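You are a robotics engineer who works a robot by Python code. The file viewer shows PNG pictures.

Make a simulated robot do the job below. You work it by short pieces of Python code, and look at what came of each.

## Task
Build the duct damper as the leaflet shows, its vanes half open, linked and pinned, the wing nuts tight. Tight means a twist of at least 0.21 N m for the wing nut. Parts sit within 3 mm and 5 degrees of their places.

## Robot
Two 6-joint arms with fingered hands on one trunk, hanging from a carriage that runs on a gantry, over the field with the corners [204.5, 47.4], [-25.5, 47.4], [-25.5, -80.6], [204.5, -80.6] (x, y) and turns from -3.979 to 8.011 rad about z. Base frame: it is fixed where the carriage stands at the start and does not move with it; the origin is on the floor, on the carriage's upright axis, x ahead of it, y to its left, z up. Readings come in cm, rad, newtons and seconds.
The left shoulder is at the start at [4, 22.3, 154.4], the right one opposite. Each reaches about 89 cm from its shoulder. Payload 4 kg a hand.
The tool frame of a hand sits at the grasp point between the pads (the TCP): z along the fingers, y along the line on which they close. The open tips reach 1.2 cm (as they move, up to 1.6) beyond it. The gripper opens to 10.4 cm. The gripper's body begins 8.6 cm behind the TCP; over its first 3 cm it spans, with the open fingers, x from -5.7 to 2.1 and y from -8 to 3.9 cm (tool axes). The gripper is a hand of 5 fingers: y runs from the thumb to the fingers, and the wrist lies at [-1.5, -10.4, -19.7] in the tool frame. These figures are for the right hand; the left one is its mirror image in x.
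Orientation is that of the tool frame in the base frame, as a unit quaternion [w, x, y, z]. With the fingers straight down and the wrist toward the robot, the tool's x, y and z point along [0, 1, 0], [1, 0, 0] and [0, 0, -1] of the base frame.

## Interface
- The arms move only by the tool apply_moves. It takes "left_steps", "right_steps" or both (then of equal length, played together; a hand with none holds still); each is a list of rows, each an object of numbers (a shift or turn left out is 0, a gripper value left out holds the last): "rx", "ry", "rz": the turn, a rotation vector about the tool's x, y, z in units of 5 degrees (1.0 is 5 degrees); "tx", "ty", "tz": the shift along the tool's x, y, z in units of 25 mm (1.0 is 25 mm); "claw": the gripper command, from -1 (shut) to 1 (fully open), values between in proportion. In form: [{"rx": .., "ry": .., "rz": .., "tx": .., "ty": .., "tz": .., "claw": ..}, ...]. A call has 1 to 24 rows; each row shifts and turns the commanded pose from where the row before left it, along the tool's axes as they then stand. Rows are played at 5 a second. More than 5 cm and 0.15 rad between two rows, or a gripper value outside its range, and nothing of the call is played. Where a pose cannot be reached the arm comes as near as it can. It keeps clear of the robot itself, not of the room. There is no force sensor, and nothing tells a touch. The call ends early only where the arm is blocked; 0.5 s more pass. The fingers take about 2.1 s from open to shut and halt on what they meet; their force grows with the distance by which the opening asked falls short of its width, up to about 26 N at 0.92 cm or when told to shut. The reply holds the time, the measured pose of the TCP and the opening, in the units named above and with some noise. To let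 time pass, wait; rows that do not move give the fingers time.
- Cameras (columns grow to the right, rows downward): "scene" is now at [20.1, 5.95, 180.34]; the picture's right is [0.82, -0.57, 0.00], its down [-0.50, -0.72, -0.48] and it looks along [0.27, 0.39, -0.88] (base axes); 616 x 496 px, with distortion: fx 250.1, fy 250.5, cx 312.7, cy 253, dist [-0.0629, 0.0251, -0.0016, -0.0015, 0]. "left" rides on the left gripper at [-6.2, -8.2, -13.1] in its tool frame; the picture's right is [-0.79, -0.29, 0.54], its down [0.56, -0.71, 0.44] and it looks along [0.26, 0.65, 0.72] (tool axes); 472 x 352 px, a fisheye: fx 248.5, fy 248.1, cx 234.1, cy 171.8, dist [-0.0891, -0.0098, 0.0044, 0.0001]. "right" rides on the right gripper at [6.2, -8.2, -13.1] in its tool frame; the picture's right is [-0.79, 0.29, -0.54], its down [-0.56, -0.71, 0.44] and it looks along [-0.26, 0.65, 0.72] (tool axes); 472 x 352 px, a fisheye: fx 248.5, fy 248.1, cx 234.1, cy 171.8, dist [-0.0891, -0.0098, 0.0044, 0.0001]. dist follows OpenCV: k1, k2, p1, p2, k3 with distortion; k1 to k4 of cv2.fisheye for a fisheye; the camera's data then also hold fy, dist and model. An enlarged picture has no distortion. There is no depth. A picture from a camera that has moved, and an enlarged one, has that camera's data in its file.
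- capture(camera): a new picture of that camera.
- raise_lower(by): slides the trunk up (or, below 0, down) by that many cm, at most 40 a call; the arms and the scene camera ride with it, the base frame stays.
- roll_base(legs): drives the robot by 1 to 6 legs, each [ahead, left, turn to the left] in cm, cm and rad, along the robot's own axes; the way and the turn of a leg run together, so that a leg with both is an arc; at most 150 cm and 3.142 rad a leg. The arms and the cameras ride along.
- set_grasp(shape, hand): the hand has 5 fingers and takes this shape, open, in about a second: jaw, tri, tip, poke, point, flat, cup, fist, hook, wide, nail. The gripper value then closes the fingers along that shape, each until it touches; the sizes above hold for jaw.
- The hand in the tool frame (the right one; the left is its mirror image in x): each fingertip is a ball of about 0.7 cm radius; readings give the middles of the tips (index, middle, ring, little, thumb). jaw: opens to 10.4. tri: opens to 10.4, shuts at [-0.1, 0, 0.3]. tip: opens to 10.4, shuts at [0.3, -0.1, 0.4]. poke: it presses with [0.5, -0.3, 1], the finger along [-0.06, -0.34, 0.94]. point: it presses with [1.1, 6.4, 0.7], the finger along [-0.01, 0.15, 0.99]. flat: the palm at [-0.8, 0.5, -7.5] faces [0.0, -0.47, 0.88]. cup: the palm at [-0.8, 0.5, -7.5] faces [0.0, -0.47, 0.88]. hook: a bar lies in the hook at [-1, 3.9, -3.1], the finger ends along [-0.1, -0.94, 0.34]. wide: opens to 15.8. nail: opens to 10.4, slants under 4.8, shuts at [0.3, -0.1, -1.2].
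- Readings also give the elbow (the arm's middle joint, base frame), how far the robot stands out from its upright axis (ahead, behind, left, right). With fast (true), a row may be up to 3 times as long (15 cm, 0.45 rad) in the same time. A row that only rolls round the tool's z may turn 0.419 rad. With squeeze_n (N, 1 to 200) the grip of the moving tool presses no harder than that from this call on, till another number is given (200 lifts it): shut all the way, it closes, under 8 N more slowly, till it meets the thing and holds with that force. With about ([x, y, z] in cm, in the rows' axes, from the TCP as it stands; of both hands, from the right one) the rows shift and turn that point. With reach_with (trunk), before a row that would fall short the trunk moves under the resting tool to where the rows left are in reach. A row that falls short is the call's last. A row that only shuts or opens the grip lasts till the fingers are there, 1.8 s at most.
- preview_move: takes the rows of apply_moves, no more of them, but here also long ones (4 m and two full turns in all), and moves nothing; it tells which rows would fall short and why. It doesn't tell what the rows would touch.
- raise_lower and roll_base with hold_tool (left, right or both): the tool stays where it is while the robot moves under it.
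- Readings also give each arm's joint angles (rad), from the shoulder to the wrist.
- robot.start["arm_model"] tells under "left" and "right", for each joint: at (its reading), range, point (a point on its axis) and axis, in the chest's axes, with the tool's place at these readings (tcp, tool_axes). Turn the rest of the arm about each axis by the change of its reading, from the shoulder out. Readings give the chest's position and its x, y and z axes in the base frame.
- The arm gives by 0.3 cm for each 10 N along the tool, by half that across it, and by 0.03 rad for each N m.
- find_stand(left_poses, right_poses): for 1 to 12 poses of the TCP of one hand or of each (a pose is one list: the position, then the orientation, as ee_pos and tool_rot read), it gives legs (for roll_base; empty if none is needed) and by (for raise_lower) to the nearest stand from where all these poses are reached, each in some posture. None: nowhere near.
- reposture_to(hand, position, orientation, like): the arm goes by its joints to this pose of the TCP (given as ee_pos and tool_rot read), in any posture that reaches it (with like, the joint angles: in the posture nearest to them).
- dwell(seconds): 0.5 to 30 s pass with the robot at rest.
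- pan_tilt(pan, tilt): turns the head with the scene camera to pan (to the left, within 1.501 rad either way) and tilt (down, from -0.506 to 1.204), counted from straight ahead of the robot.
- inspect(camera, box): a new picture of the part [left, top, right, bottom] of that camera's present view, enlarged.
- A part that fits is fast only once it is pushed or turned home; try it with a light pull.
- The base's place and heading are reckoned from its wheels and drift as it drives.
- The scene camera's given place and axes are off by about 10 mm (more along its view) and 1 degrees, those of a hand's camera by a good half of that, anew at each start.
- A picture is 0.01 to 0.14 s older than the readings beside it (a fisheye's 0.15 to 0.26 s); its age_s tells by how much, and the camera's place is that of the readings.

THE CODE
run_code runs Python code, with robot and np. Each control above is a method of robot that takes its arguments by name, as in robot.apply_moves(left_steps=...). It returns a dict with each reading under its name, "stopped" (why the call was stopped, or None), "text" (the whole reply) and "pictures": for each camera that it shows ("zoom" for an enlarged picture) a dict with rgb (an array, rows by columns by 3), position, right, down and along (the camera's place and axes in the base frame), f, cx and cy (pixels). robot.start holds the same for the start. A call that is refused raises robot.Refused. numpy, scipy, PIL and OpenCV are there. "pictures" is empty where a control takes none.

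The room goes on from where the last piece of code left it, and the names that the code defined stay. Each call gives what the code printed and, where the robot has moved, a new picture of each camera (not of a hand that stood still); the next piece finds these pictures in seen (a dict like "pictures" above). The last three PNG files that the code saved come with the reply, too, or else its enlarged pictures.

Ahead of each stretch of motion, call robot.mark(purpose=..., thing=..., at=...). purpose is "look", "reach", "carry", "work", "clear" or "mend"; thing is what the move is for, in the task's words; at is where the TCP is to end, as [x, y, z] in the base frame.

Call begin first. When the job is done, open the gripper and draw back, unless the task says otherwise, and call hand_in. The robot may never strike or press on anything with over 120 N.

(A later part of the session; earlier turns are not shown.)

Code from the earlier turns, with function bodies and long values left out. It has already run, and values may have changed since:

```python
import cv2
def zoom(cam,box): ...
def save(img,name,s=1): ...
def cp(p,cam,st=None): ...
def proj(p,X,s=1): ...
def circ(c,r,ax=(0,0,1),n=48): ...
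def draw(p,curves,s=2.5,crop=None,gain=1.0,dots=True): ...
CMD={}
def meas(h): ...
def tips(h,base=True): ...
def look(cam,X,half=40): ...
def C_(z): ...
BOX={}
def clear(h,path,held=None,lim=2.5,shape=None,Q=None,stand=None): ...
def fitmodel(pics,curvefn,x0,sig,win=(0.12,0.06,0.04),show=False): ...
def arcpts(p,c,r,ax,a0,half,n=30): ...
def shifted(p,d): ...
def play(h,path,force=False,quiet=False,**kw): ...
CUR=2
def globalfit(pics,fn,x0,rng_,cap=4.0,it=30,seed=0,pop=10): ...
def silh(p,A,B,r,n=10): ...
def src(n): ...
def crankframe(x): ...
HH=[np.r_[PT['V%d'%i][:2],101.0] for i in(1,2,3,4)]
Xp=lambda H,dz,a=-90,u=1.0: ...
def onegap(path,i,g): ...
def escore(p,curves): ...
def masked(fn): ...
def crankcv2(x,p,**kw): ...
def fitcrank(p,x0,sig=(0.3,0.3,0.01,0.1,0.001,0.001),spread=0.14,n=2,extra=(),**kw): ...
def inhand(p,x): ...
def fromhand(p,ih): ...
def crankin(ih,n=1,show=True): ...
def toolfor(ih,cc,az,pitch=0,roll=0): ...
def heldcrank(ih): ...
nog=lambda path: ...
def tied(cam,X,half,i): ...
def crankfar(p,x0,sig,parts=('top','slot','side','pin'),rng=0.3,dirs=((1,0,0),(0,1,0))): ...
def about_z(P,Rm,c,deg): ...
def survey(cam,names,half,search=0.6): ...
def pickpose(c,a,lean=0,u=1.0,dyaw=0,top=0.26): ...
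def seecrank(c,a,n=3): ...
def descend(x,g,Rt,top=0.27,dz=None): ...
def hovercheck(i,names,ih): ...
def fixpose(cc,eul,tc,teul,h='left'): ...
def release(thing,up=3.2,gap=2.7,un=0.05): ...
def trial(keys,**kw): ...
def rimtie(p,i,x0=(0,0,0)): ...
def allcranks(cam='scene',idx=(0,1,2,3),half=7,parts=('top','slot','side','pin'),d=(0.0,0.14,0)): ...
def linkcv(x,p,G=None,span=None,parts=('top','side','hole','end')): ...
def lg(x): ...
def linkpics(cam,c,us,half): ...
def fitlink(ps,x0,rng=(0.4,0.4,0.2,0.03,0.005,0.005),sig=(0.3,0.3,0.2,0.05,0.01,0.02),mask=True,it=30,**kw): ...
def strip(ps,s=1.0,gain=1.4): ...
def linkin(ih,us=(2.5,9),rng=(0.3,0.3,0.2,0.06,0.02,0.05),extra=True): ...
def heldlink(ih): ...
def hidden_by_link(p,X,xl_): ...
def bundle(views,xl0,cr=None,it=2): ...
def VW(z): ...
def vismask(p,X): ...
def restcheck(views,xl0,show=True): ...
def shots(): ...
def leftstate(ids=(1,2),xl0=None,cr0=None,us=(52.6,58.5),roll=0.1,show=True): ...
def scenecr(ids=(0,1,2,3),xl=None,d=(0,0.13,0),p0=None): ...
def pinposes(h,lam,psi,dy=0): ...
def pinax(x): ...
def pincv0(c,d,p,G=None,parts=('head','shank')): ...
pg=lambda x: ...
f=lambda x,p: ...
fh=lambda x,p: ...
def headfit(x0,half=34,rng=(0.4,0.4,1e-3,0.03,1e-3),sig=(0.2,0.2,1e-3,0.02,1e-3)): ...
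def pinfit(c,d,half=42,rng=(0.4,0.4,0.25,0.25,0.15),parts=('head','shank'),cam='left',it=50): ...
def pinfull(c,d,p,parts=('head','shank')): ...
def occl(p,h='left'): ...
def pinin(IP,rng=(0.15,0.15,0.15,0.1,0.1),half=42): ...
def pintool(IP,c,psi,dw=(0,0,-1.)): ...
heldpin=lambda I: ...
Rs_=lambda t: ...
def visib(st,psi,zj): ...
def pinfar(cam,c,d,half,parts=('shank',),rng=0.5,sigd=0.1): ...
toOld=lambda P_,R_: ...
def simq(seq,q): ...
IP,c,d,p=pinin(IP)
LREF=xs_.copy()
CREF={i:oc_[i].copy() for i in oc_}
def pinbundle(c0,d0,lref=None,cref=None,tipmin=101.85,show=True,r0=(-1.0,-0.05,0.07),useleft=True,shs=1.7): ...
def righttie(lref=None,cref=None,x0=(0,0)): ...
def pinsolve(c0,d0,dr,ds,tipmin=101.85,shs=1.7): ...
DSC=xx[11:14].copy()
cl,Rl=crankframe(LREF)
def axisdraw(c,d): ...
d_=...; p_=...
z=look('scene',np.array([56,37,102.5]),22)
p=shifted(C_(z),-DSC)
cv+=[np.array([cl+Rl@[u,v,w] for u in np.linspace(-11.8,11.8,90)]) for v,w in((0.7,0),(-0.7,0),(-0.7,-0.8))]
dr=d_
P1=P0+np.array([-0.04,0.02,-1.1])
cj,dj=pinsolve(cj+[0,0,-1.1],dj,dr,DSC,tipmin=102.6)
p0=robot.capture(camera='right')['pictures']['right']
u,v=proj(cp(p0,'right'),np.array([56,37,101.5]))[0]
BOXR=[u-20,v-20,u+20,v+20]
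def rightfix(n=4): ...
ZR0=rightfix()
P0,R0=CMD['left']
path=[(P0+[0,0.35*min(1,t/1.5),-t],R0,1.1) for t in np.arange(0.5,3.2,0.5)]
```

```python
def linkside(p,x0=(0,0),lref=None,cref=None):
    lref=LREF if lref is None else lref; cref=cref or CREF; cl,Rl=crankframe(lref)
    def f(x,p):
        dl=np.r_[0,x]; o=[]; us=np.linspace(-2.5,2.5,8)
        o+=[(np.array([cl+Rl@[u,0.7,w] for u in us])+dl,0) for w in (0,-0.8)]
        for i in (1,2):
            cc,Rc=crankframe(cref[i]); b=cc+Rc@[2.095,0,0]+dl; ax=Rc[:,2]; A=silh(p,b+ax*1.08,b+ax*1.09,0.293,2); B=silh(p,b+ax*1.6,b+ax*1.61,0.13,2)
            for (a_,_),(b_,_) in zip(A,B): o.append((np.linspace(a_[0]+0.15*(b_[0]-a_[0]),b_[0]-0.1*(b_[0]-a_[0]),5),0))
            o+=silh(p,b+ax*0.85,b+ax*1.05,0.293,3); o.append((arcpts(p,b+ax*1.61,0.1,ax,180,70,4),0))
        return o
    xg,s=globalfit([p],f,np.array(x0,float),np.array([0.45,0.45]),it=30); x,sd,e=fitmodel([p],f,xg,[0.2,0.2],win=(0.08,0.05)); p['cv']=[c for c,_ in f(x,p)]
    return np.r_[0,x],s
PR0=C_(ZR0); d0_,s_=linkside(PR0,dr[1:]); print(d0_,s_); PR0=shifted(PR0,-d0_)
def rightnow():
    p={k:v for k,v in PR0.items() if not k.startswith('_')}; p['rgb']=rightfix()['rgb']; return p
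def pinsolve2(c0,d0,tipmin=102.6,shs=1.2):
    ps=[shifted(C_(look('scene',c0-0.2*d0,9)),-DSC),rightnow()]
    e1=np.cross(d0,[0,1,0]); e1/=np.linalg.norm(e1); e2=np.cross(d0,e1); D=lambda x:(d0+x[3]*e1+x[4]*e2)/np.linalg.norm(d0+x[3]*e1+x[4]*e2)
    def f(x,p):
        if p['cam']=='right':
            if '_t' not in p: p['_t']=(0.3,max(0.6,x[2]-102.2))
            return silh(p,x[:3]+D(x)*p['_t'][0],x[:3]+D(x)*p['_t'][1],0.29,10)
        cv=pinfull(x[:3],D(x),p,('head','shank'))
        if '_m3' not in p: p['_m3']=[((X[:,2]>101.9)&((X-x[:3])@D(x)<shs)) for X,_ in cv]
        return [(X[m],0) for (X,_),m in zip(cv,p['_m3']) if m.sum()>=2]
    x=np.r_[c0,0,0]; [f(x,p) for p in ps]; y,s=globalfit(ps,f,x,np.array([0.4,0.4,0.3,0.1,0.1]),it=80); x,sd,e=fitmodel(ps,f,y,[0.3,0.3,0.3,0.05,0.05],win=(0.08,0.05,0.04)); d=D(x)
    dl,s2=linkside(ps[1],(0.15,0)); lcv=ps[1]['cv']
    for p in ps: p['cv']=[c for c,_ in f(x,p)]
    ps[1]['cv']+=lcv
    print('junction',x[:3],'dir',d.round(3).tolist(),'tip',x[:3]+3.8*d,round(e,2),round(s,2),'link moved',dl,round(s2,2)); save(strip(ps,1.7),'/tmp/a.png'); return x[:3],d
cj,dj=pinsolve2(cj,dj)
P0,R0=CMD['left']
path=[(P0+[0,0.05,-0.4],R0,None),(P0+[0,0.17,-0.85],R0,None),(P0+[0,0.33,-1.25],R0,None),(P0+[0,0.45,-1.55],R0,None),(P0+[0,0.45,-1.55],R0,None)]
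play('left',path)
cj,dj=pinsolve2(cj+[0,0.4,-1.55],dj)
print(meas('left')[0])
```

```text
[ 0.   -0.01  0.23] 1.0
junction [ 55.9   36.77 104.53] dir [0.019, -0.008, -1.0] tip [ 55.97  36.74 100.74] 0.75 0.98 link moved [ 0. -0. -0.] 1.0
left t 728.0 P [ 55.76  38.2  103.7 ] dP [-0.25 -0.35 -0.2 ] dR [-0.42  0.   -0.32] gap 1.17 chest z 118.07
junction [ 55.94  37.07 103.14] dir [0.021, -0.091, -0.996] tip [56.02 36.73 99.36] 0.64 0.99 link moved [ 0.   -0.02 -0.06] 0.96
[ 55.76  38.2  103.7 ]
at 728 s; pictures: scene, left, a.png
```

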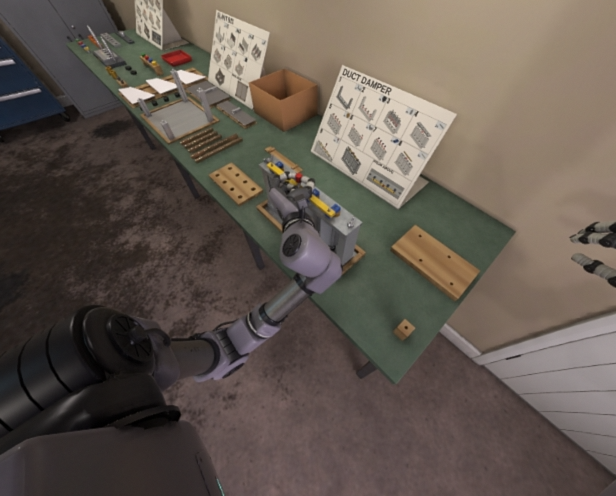

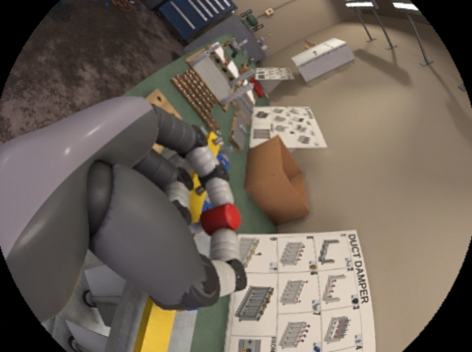

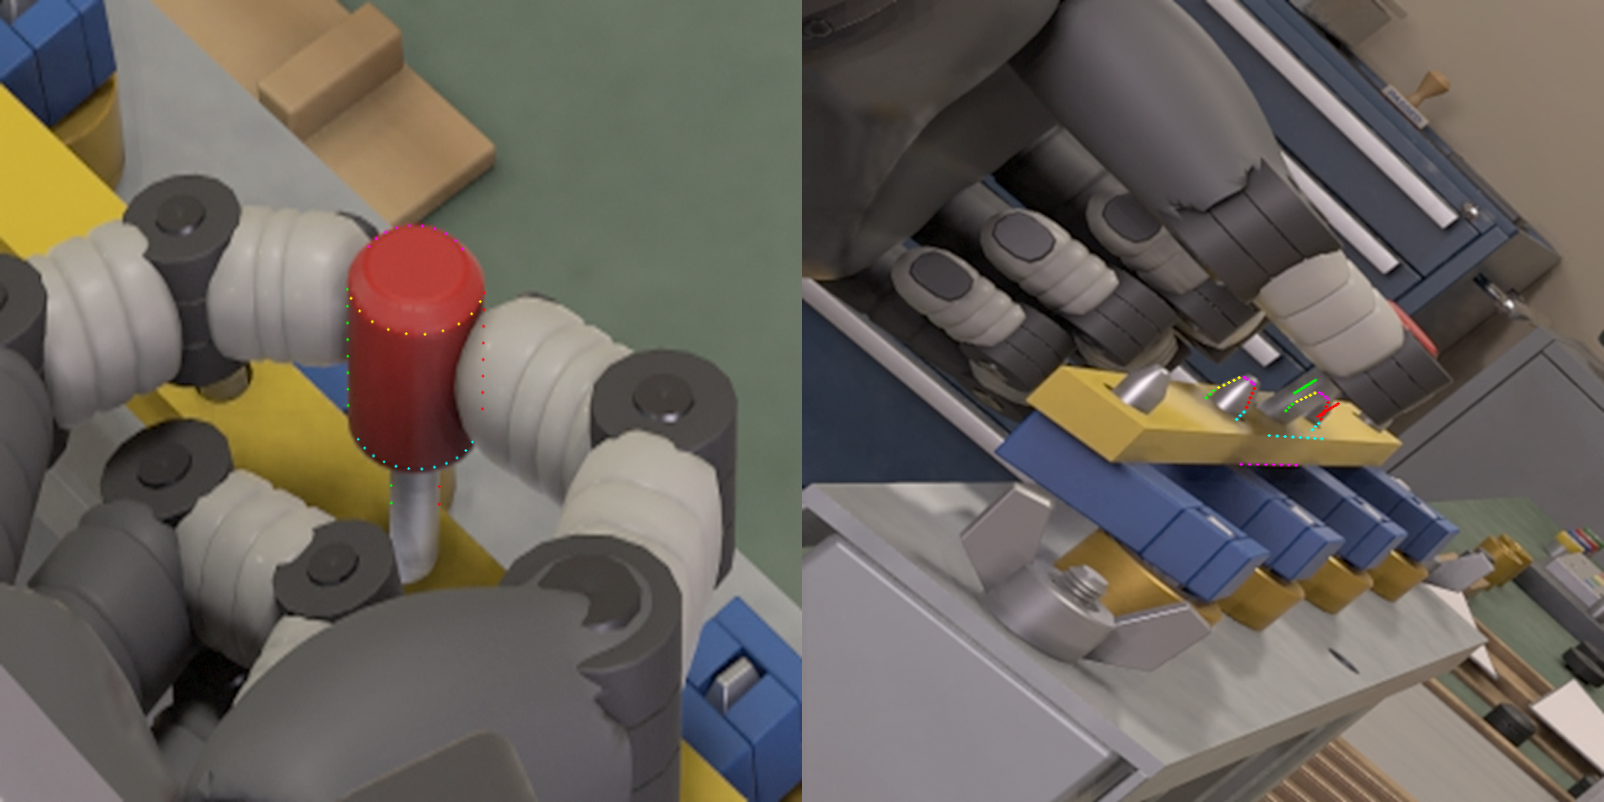

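```python
p=rightnow(); a=ZR0['rgb']; b=p['rgb']
g=lambda im:cv2.cvtColor(im,cv2.COLOR_RGB2GRAY)
ov=np.stack([g(a),g(b),g(b)],-1)
save(ov[180:420,80:400],'/tmp/a.png',4)
def shiftof(a,b,box):
    x0,y0,x1,y1=box; A=g(a).astype(np.float32); B=g(b).astype(np.float32); m=np.zeros(A.shape,np.uint8); m[y0:y1,x0:x1]=255
    W=np.eye(2,3,dtype=np.float32); cc,W=cv2.findTransformECC(A,B,W,cv2.MOTION_TRANSLATION,(3,100,1e-6),m,3); return W[:,2].round(2),round(cc,3)
for n,bx in dict(nut=(100,320,190,390),rail=(290,370,340,405),linkend=(128,222,200,272),crank4=(200,290,275,345),crank1=(350,295,388,330)).items(): print(n,shiftof(a,b,bx))
print(proj(p,np.array([[66.5,36.7,101.7],[66.5,37.7,101.7],[66.5,36.7,102.7],[67.5,36.7,101.7]])))
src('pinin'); print(IP); IP2=pinin(IP); print(IP2)
z=look('scene',np.array([56,37,102.5]),26); save(z['rgb'],'/tmp/b.png',2)
```

```text
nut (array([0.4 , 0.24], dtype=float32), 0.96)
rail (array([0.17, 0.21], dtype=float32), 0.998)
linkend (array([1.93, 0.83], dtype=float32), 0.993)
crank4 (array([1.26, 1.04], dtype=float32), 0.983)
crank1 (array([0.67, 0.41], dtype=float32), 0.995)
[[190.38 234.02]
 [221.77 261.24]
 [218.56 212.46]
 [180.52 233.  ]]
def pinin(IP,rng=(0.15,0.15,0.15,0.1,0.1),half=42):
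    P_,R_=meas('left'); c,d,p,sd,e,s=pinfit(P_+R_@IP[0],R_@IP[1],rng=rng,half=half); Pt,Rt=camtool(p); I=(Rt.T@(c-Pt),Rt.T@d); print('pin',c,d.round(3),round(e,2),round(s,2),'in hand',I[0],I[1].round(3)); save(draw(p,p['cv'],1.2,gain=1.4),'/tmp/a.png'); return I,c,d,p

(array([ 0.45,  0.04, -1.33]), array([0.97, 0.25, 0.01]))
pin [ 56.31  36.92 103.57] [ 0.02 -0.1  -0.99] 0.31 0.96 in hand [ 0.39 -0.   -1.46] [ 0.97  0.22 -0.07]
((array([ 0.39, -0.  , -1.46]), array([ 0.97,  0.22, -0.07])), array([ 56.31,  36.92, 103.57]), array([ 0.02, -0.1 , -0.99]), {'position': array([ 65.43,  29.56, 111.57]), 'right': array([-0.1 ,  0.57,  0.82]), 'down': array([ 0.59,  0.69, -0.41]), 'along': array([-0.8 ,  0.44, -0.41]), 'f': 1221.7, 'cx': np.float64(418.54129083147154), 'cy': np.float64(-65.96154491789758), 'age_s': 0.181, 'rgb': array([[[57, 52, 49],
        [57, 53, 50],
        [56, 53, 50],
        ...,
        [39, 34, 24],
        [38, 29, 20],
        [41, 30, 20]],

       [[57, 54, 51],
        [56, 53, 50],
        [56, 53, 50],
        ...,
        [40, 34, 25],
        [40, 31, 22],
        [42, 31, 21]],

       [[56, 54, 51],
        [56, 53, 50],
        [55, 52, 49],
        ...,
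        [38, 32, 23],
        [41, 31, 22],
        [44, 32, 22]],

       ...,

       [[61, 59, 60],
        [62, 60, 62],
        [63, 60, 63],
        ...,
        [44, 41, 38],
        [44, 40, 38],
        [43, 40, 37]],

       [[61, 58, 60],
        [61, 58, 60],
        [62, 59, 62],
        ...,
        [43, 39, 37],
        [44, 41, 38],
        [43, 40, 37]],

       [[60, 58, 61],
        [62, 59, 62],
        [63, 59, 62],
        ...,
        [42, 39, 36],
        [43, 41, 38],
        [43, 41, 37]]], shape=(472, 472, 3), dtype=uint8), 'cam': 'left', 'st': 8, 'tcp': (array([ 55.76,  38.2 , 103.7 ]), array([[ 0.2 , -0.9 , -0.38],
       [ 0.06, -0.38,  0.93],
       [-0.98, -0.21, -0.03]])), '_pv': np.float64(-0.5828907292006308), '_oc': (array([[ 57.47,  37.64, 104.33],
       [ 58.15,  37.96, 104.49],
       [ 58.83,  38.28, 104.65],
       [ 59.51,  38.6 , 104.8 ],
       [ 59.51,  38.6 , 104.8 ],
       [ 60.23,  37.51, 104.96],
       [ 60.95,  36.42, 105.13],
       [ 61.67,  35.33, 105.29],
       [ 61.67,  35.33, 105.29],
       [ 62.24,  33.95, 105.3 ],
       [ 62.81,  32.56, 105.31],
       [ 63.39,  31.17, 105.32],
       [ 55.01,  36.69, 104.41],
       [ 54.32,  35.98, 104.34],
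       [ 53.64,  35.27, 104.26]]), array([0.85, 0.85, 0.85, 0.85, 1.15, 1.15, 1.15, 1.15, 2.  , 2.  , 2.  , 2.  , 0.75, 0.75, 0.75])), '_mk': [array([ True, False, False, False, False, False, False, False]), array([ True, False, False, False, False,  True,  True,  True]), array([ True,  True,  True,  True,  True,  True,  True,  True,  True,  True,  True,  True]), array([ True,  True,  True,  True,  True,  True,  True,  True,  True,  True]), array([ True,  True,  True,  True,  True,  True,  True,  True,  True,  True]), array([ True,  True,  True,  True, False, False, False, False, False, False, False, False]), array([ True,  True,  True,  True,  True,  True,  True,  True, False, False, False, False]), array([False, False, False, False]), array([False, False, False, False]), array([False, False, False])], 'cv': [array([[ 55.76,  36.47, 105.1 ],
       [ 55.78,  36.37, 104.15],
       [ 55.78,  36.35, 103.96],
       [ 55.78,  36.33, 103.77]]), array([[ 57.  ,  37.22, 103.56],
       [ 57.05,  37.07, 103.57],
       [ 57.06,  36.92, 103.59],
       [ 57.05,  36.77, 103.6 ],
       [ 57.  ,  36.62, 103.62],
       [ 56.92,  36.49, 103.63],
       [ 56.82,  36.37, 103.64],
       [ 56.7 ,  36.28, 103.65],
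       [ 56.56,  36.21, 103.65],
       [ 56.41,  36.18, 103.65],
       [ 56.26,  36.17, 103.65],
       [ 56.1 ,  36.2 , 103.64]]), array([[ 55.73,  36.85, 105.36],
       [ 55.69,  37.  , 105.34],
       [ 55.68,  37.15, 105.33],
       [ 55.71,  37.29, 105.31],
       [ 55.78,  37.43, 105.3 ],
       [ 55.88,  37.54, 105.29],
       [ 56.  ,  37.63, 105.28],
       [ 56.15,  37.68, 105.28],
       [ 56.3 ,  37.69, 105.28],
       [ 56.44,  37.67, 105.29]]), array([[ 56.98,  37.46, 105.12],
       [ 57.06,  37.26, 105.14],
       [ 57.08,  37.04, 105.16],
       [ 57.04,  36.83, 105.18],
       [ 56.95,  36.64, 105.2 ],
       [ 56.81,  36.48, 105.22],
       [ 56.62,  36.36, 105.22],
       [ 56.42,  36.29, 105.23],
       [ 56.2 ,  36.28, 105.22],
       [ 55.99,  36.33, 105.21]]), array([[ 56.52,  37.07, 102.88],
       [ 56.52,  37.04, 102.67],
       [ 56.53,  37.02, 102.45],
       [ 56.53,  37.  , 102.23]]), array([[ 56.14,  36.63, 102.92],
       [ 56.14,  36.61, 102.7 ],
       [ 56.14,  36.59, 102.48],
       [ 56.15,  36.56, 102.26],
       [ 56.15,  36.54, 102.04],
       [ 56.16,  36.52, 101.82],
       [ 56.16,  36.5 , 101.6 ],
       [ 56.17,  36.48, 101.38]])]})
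at 728 s; pictures: a.png, b.png
```

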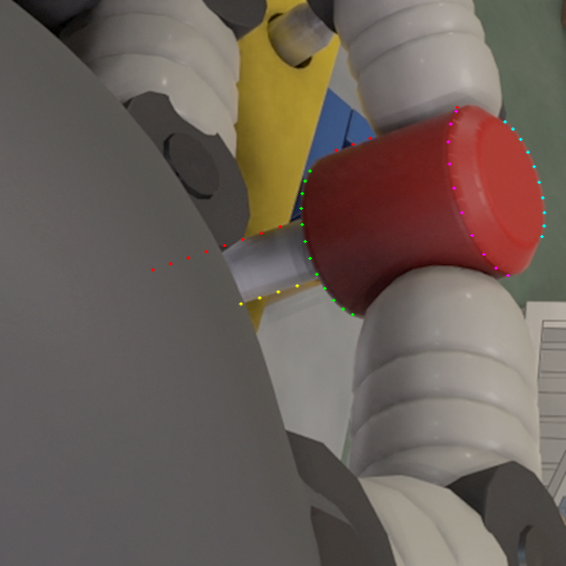

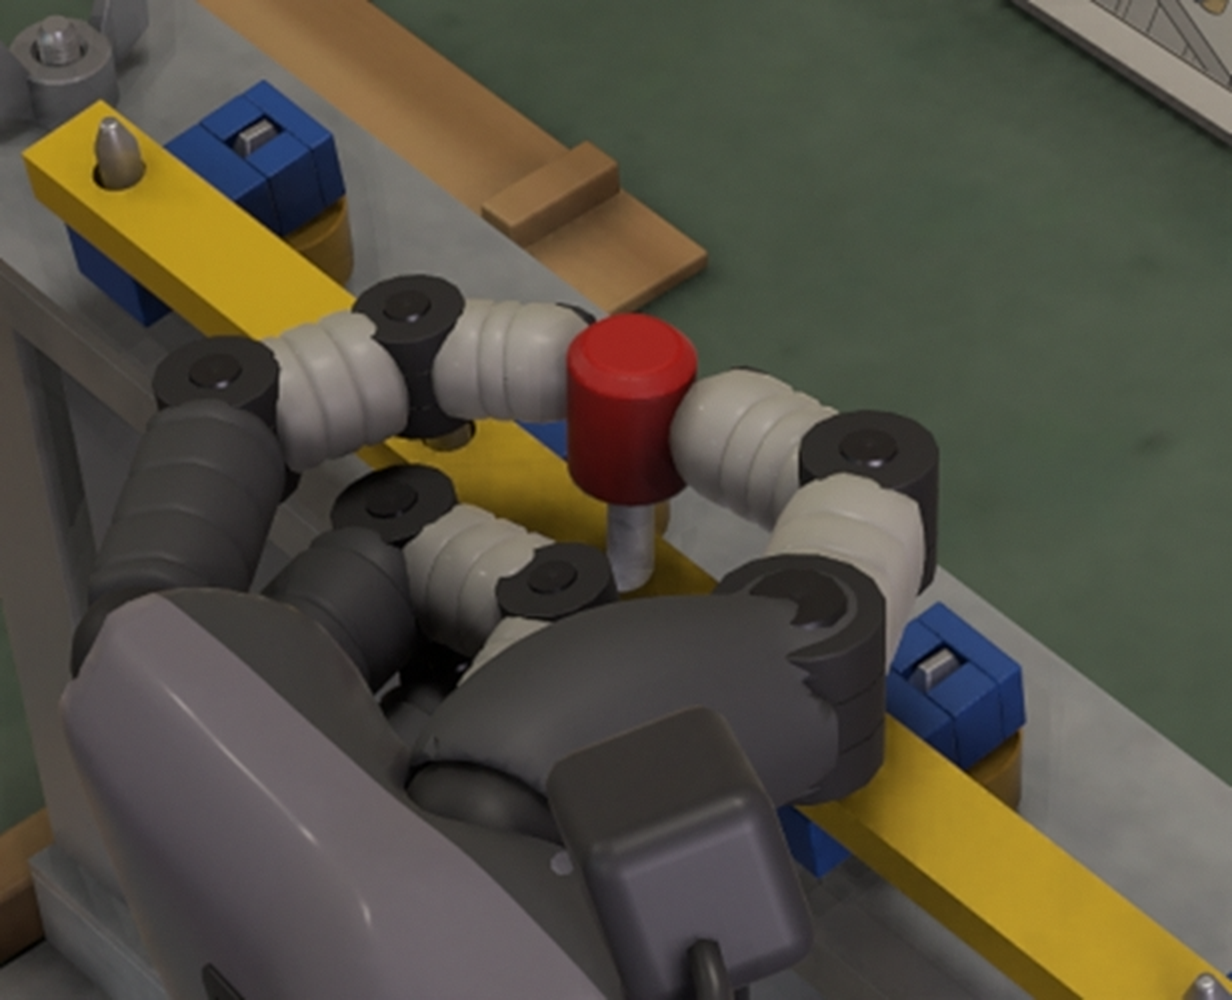

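```python
P0,R0=CMD['left']
robot.mark(purpose='work',thing='red pin',at=[float(v) for v in P0+[0.03,-0.7,-0.1]])
path=[(P0+[0.01,-0.25,-0.03],R0,None),(P0+[0.02,-0.5,-0.07],R0,None),(P0+[0.03,-0.7,-0.1],R0,None)]
play('left',path)
cj,dj=pinsolve2(cj+[0,-0.5,-0.1],np.array([0.02,0.03,-1.0]))
p=rightnow(); b=p['rgb']
for n,bx in dict(rail=(290,370,340,405),linkend=(128,222,200,272),crank4=(200,290,275,345),crank1=(350,295,388,330)).items(): print(n,shiftof(a,b,bx))
import shutil; shutil.copy('/tmp/a.png','/tmp/b.png')
IP2=pinin(IP2[0],rng=(0.15,0.15,0.25,0.1,0.2))
```

```text
left t 729.2 P [ 55.76  37.61 103.75] dP [-0.28 -0.24 -0.05] dR [-0.43  0.12 -0.43] gap 1.16 chest z 118.07
junction [ 56.06  36.48 103.07] dir [-0.009, 0.089, -0.996] tip [56.02 36.82 99.29] 0.83 0.97 link moved [ 0. -0.  0.] 0.99
rail (array([-0.38,  0.25], dtype=float32), 0.998)
linkend (array([-0.35, -0.  ], dtype=float32), 0.998)
crank4 (array([-0.41,  0.14], dtype=float32), 0.982)
crank1 (array([-0.27,  0.01], dtype=float32), 0.998)
pin [ 56.34  36.46 103.31] [-0.01  0.09 -1.  ] 0.59 0.85 in hand [ 0.41 -0.04 -1.23] [0.98 0.18 0.12]
at 729 s; pictures: scene, left, b.png, a.png
```

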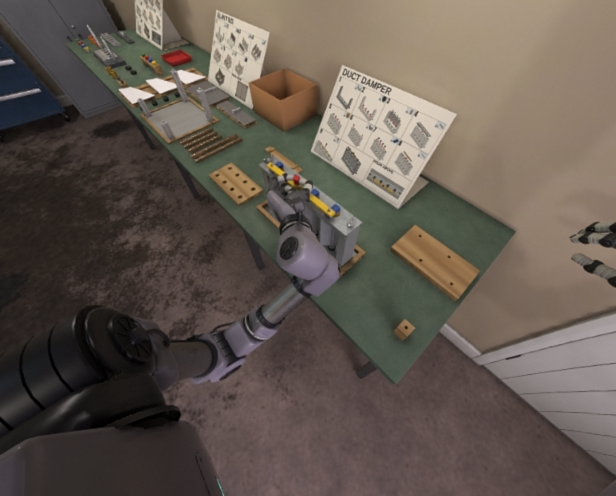

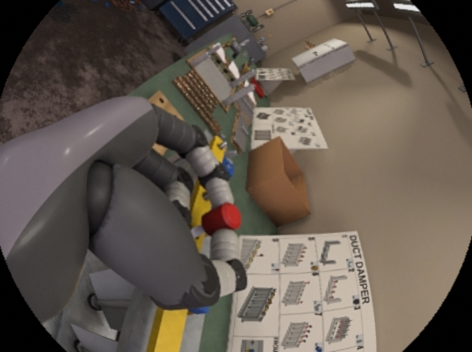

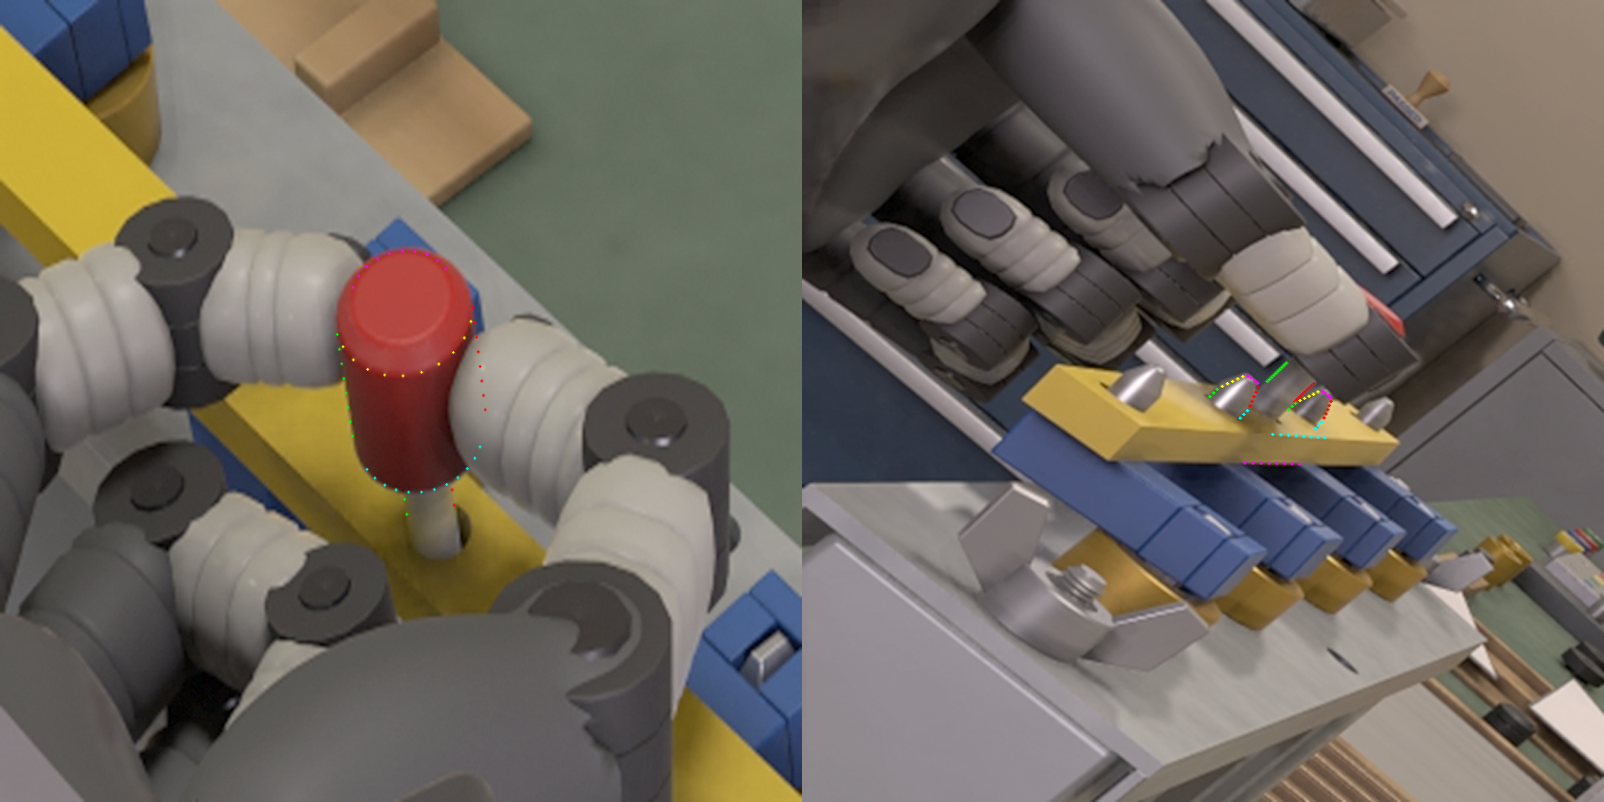

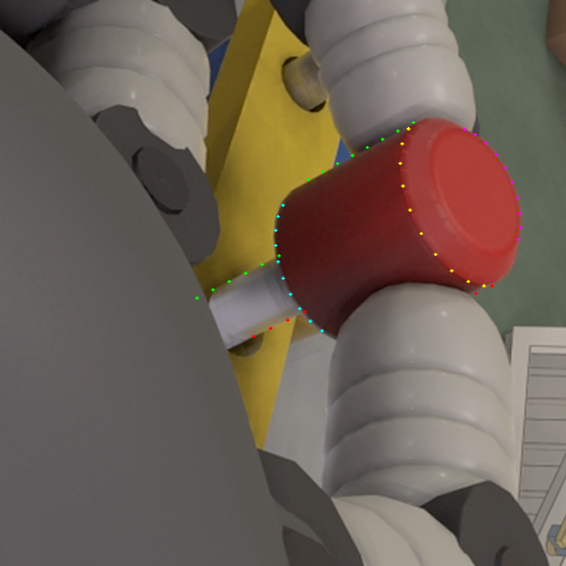

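```python
P0,R0=CMD['left']
robot.mark(purpose='work',thing='red pin',at=[float(v) for v in P0+[0.0,0,-0.95]])
path=[(P0+[0,-0.1,-0.25],R0,None),(P0+[0,-0.1,-0.6],R0,None),(P0+[0,-0.02,-0.92],R0,None)]
play('left',path)
IP3=pinin(IP2[0],rng=(0.3,0.15,0.2,0.1,0.15)); shutil.copy('/tmp/a.png','/tmp/b.png')
p=rightnow(); b=p['rgb']
for n,bx in dict(rail=(290,370,340,405),linkend=(128,222,200,272),crank4=(200,290,275,345),crank1=(350,295,388,330)).items(): print(n,shiftof(a,b,bx))
z=look('scene',np.array([56,37,102.5]),14); save(np.hstack([cv2.resize(z['rgb'],(992,800)),cv2.resize(b,(800,800))]),'/tmp/a.png')
```

```text
left t 730.3 P [ 55.67  37.52 102.74] dP [-0.37 -0.31 -0.14] dR [-0.42  0.   -0.32] gap 0.91 chest z 118.07
pin [ 56.22  36.61 102.04] [-0.01  0.12 -0.99] 0.3 0.76 in hand [ 0.69 -0.02 -1.14] [0.97 0.17 0.14]
rail (array([-0.77,  0.14], dtype=float32), 0.999)
linkend (array([-2.28, -1.49], dtype=float32), 0.995)
crank4 (array([-1.74, -1.39], dtype=float32), 0.951)
crank1 (array([-1.07, -0.7 ], dtype=float32), 0.983)
at 731 s; pictures: scene, left, b.png, a.png
```

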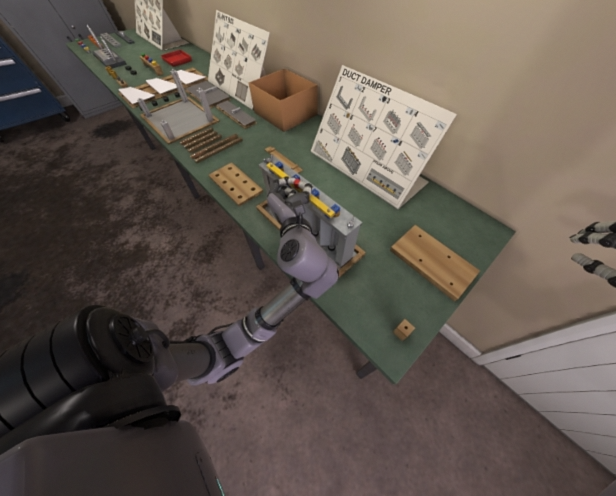

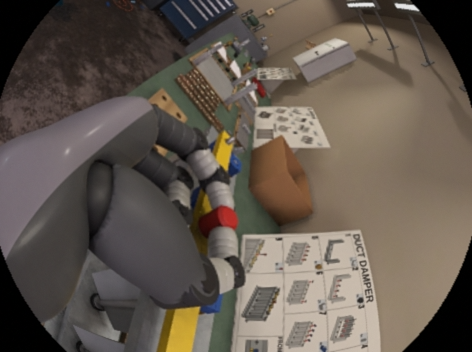

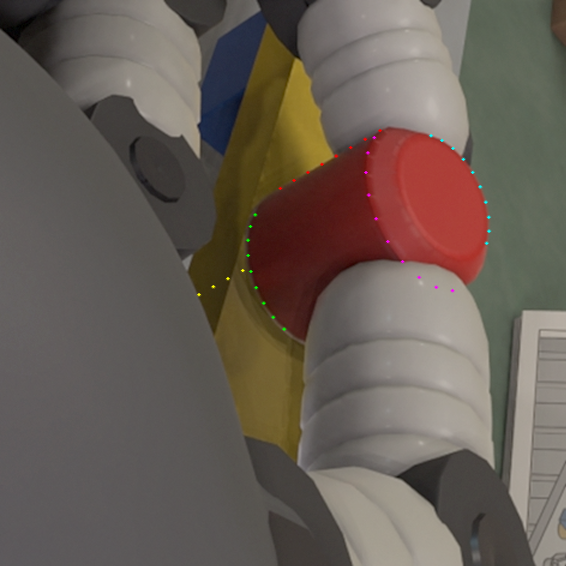

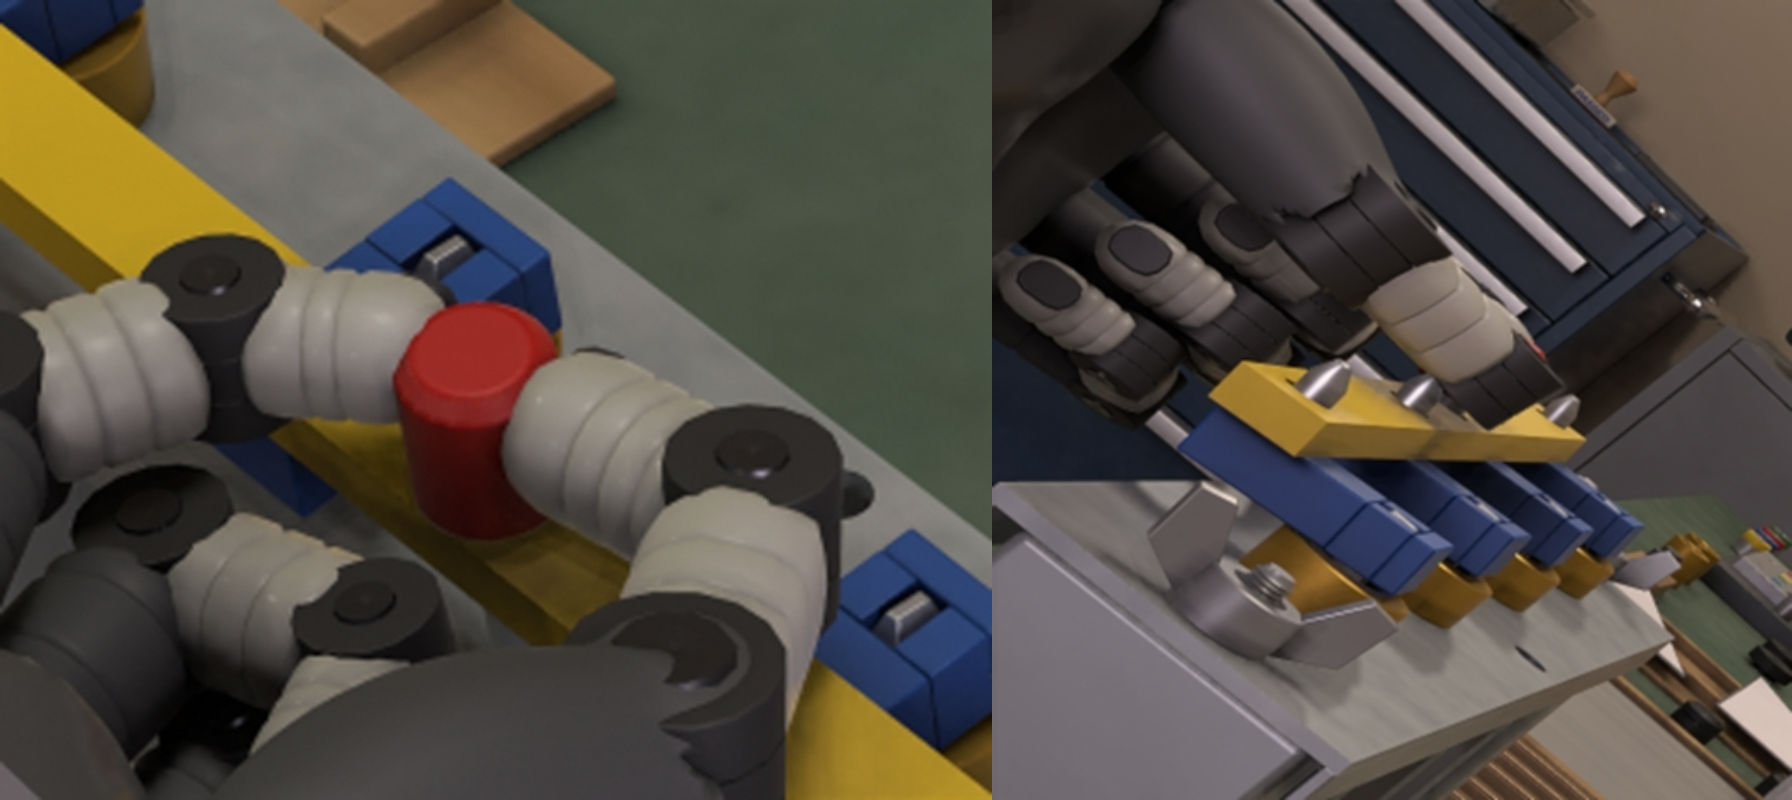

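```python
P0,R0=CMD['left']
robot.mark(purpose='work',thing='red pin',at=[float(v) for v in P0+[0.0,0.7,0]])
path=[(P0+[0,0.25,0],R0,None),(P0+[0,0.5,0],R0,None),(P0+[0,0.72,0],R0,None)]
play('left',path)
IP4=pinin(IP3[0],rng=(0.3,0.15,0.3,0.1,0.2)); shutil.copy('/tmp/a.png','/tmp/b.png')
p=rightnow(); b=p['rgb']
for n,bx in dict(rail=(290,370,340,405),linkend=(128,222,200,272),crank4=(200,290,275,345),crank1=(350,295,388,330)).items():
    try: print(n,shiftof(a,b,bx))
    except Exception as e: print(n,'x')
print(linkside(p,(0.15,0)))
z=look('scene',np.array([56,37,102.5]),14); save(np.hstack([cv2.resize(z['rgb'],(992,800)),cv2.resize(draw(p,p['cv'],2),(800,800))]),'/tmp/a.png')
```

```text
left t 731.7 P [ 55.79  38.29 102.82] dP [-0.25 -0.26 -0.06] dR [-0.42  0.   -0.32] gap 0.61 chest z 118.08
pin [ 56.48  37.11 101.95] [ 0.11  0.12 -0.99] 0.38 0.67 in hand [ 0.77 -0.03 -1.28] [0.99 0.06 0.09]
rail (array([0.25, 0.83], dtype=float32), 0.991)
linkend (array([1.85, 1.15], dtype=float32), 0.96)
crank4 (array([0.94, 0.8 ], dtype=float32), 0.957)
crank1 (array([0.59, 0.53], dtype=float32), 0.979)
(array([ 0.  , -0.12, -0.29]), np.float64(0.8351499688476107))
at 732 s; pictures: scene, left, b.png, a.png
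```

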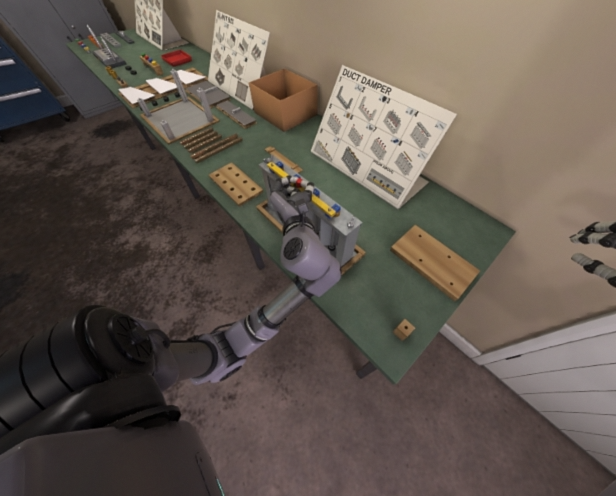

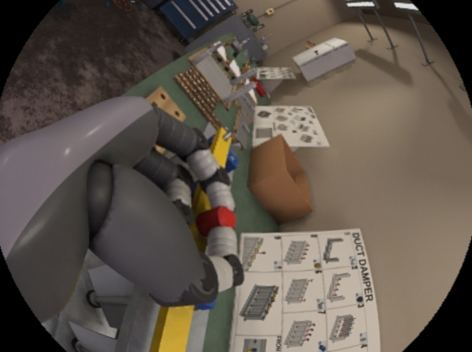

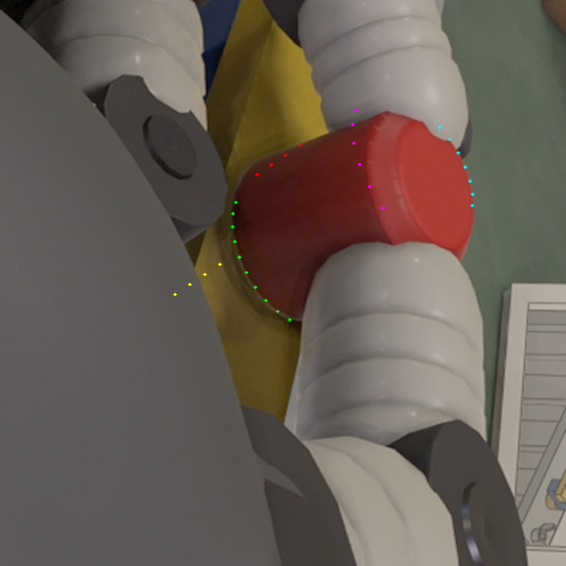

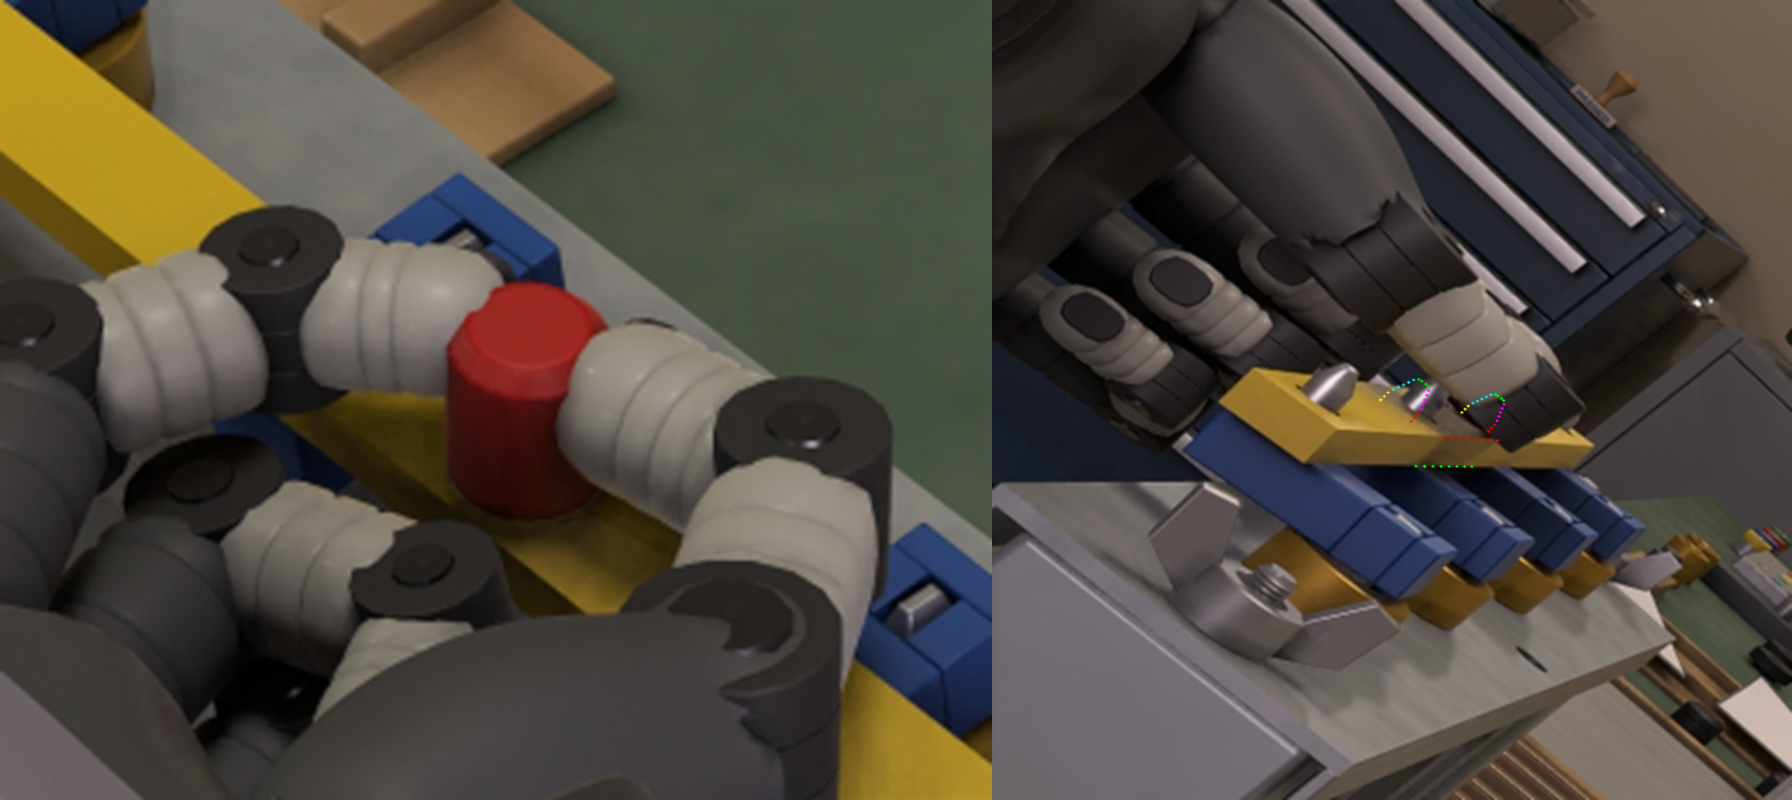

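```python
P0,R0=CMD['left']
robot.mark(purpose='clear',thing='red pin',at=[float(v) for v in P0+[0,-0.2,0.5]])
play('left',[(P0+[0,0,0.05],R0,2.7),(P0+[0,-0.2,0.5],R0,None)])
p=rightnow(); b=p['rgb']
for n,bx in dict(rail=(290,370,340,405),linkend=(128,222,200,272),crank4=(200,290,275,345),crank1=(350,295,388,330)).items():
    try: print(n,shiftof(a,b,bx))
    except Exception as e: print(n,'x')
z=look('scene',np.array([56,37,102.5]),24); save(np.hstack([cv2.resize(z['rgb'],(992,800)),cv2.resize(b,(800,800))]),'/tmp/a.png')
z=look('left',np.array([56,37,102.5]),60); save(z['rgb'],'/tmp/b.png',1.5)
print(tips('left'))
```

```text
left t 733.5 P [ 55.81  37.99 103.23] dP [-0.23 -0.36 -0.15] dR [-0.46  0.23 -0.32] gap 2.79 chest z 118.07
rail (array([-0.21,  0.43], dtype=float32), 0.989)
linkend (array([1.42, 1.94], dtype=float32), 0.89)
crank4 (array([1.06, 1.51], dtype=float32), 0.962)
crank1 (array([0.28, 0.62], dtype=float32), 0.984)
[[ 54.26  36.14 103.66]
 [ 58.17  33.82 102.49]
 [ 59.11  33.29 101.05]
 [ 59.92  32.96  99.5 ]
 [ 58.32  37.74 103.76]]
at 734 s; pictures: scene, left, a.png, b.png
```

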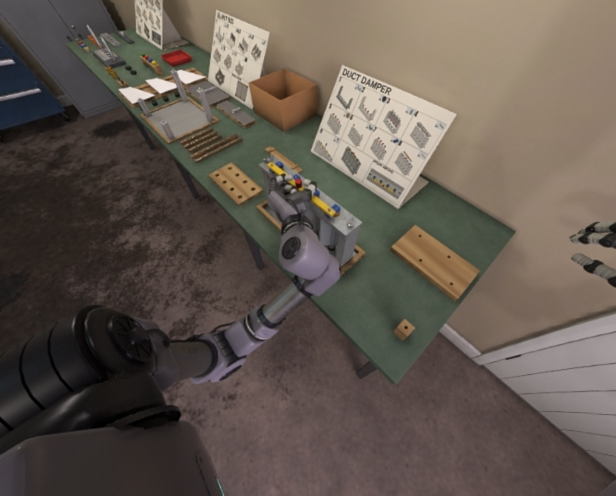

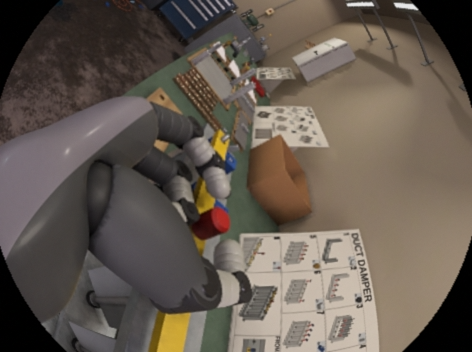

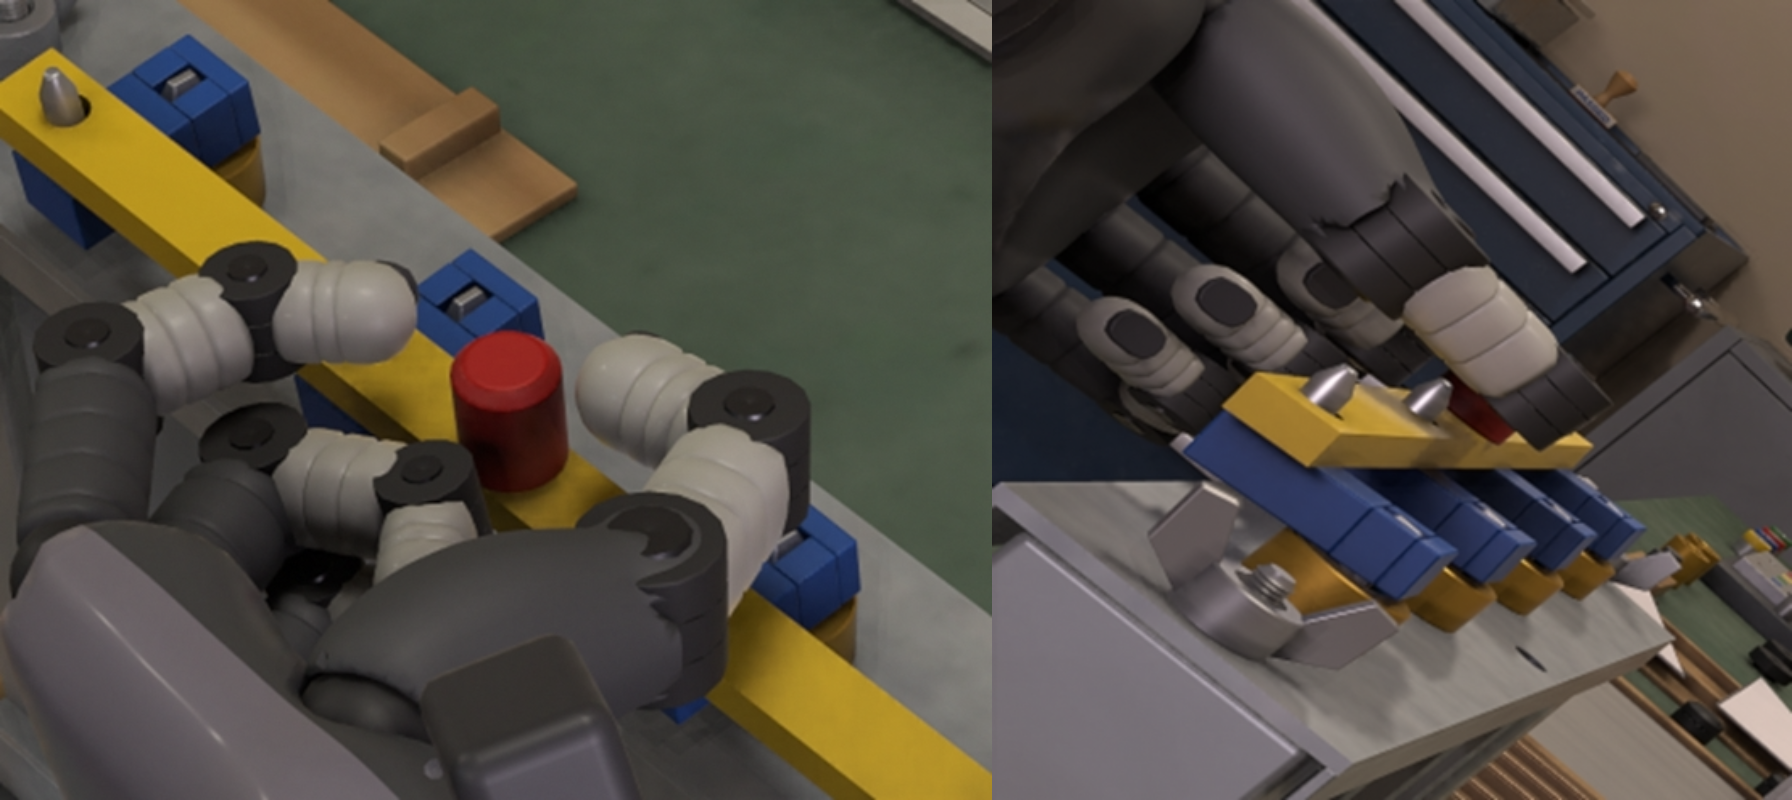

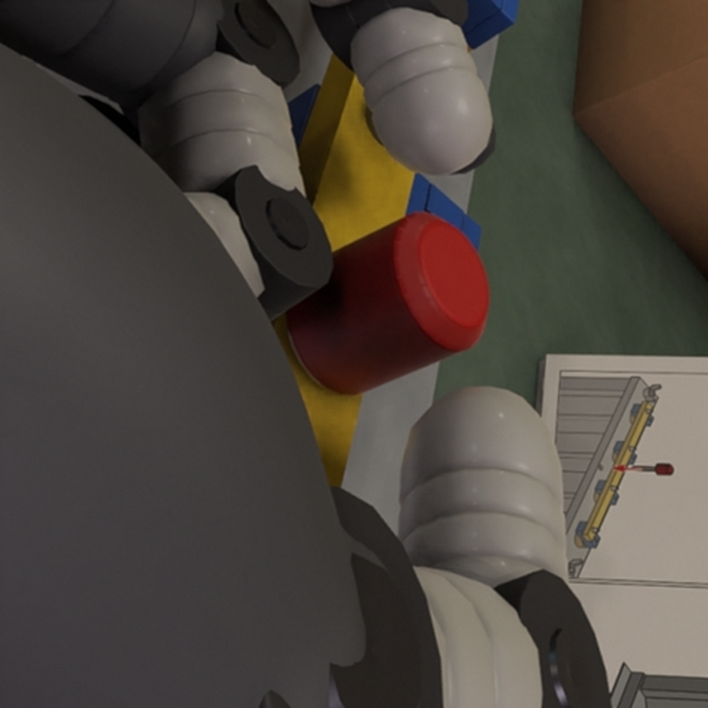

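```python
print(BOX['toprail'],HH,UMF,LREF,CREF)
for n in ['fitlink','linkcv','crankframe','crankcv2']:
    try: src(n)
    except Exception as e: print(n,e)
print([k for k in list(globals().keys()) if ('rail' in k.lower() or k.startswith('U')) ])
```

```text
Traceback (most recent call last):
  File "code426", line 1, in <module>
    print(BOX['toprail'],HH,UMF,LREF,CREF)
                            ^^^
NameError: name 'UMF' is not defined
at 734 s; pictures: none, as the robot has not moved
```

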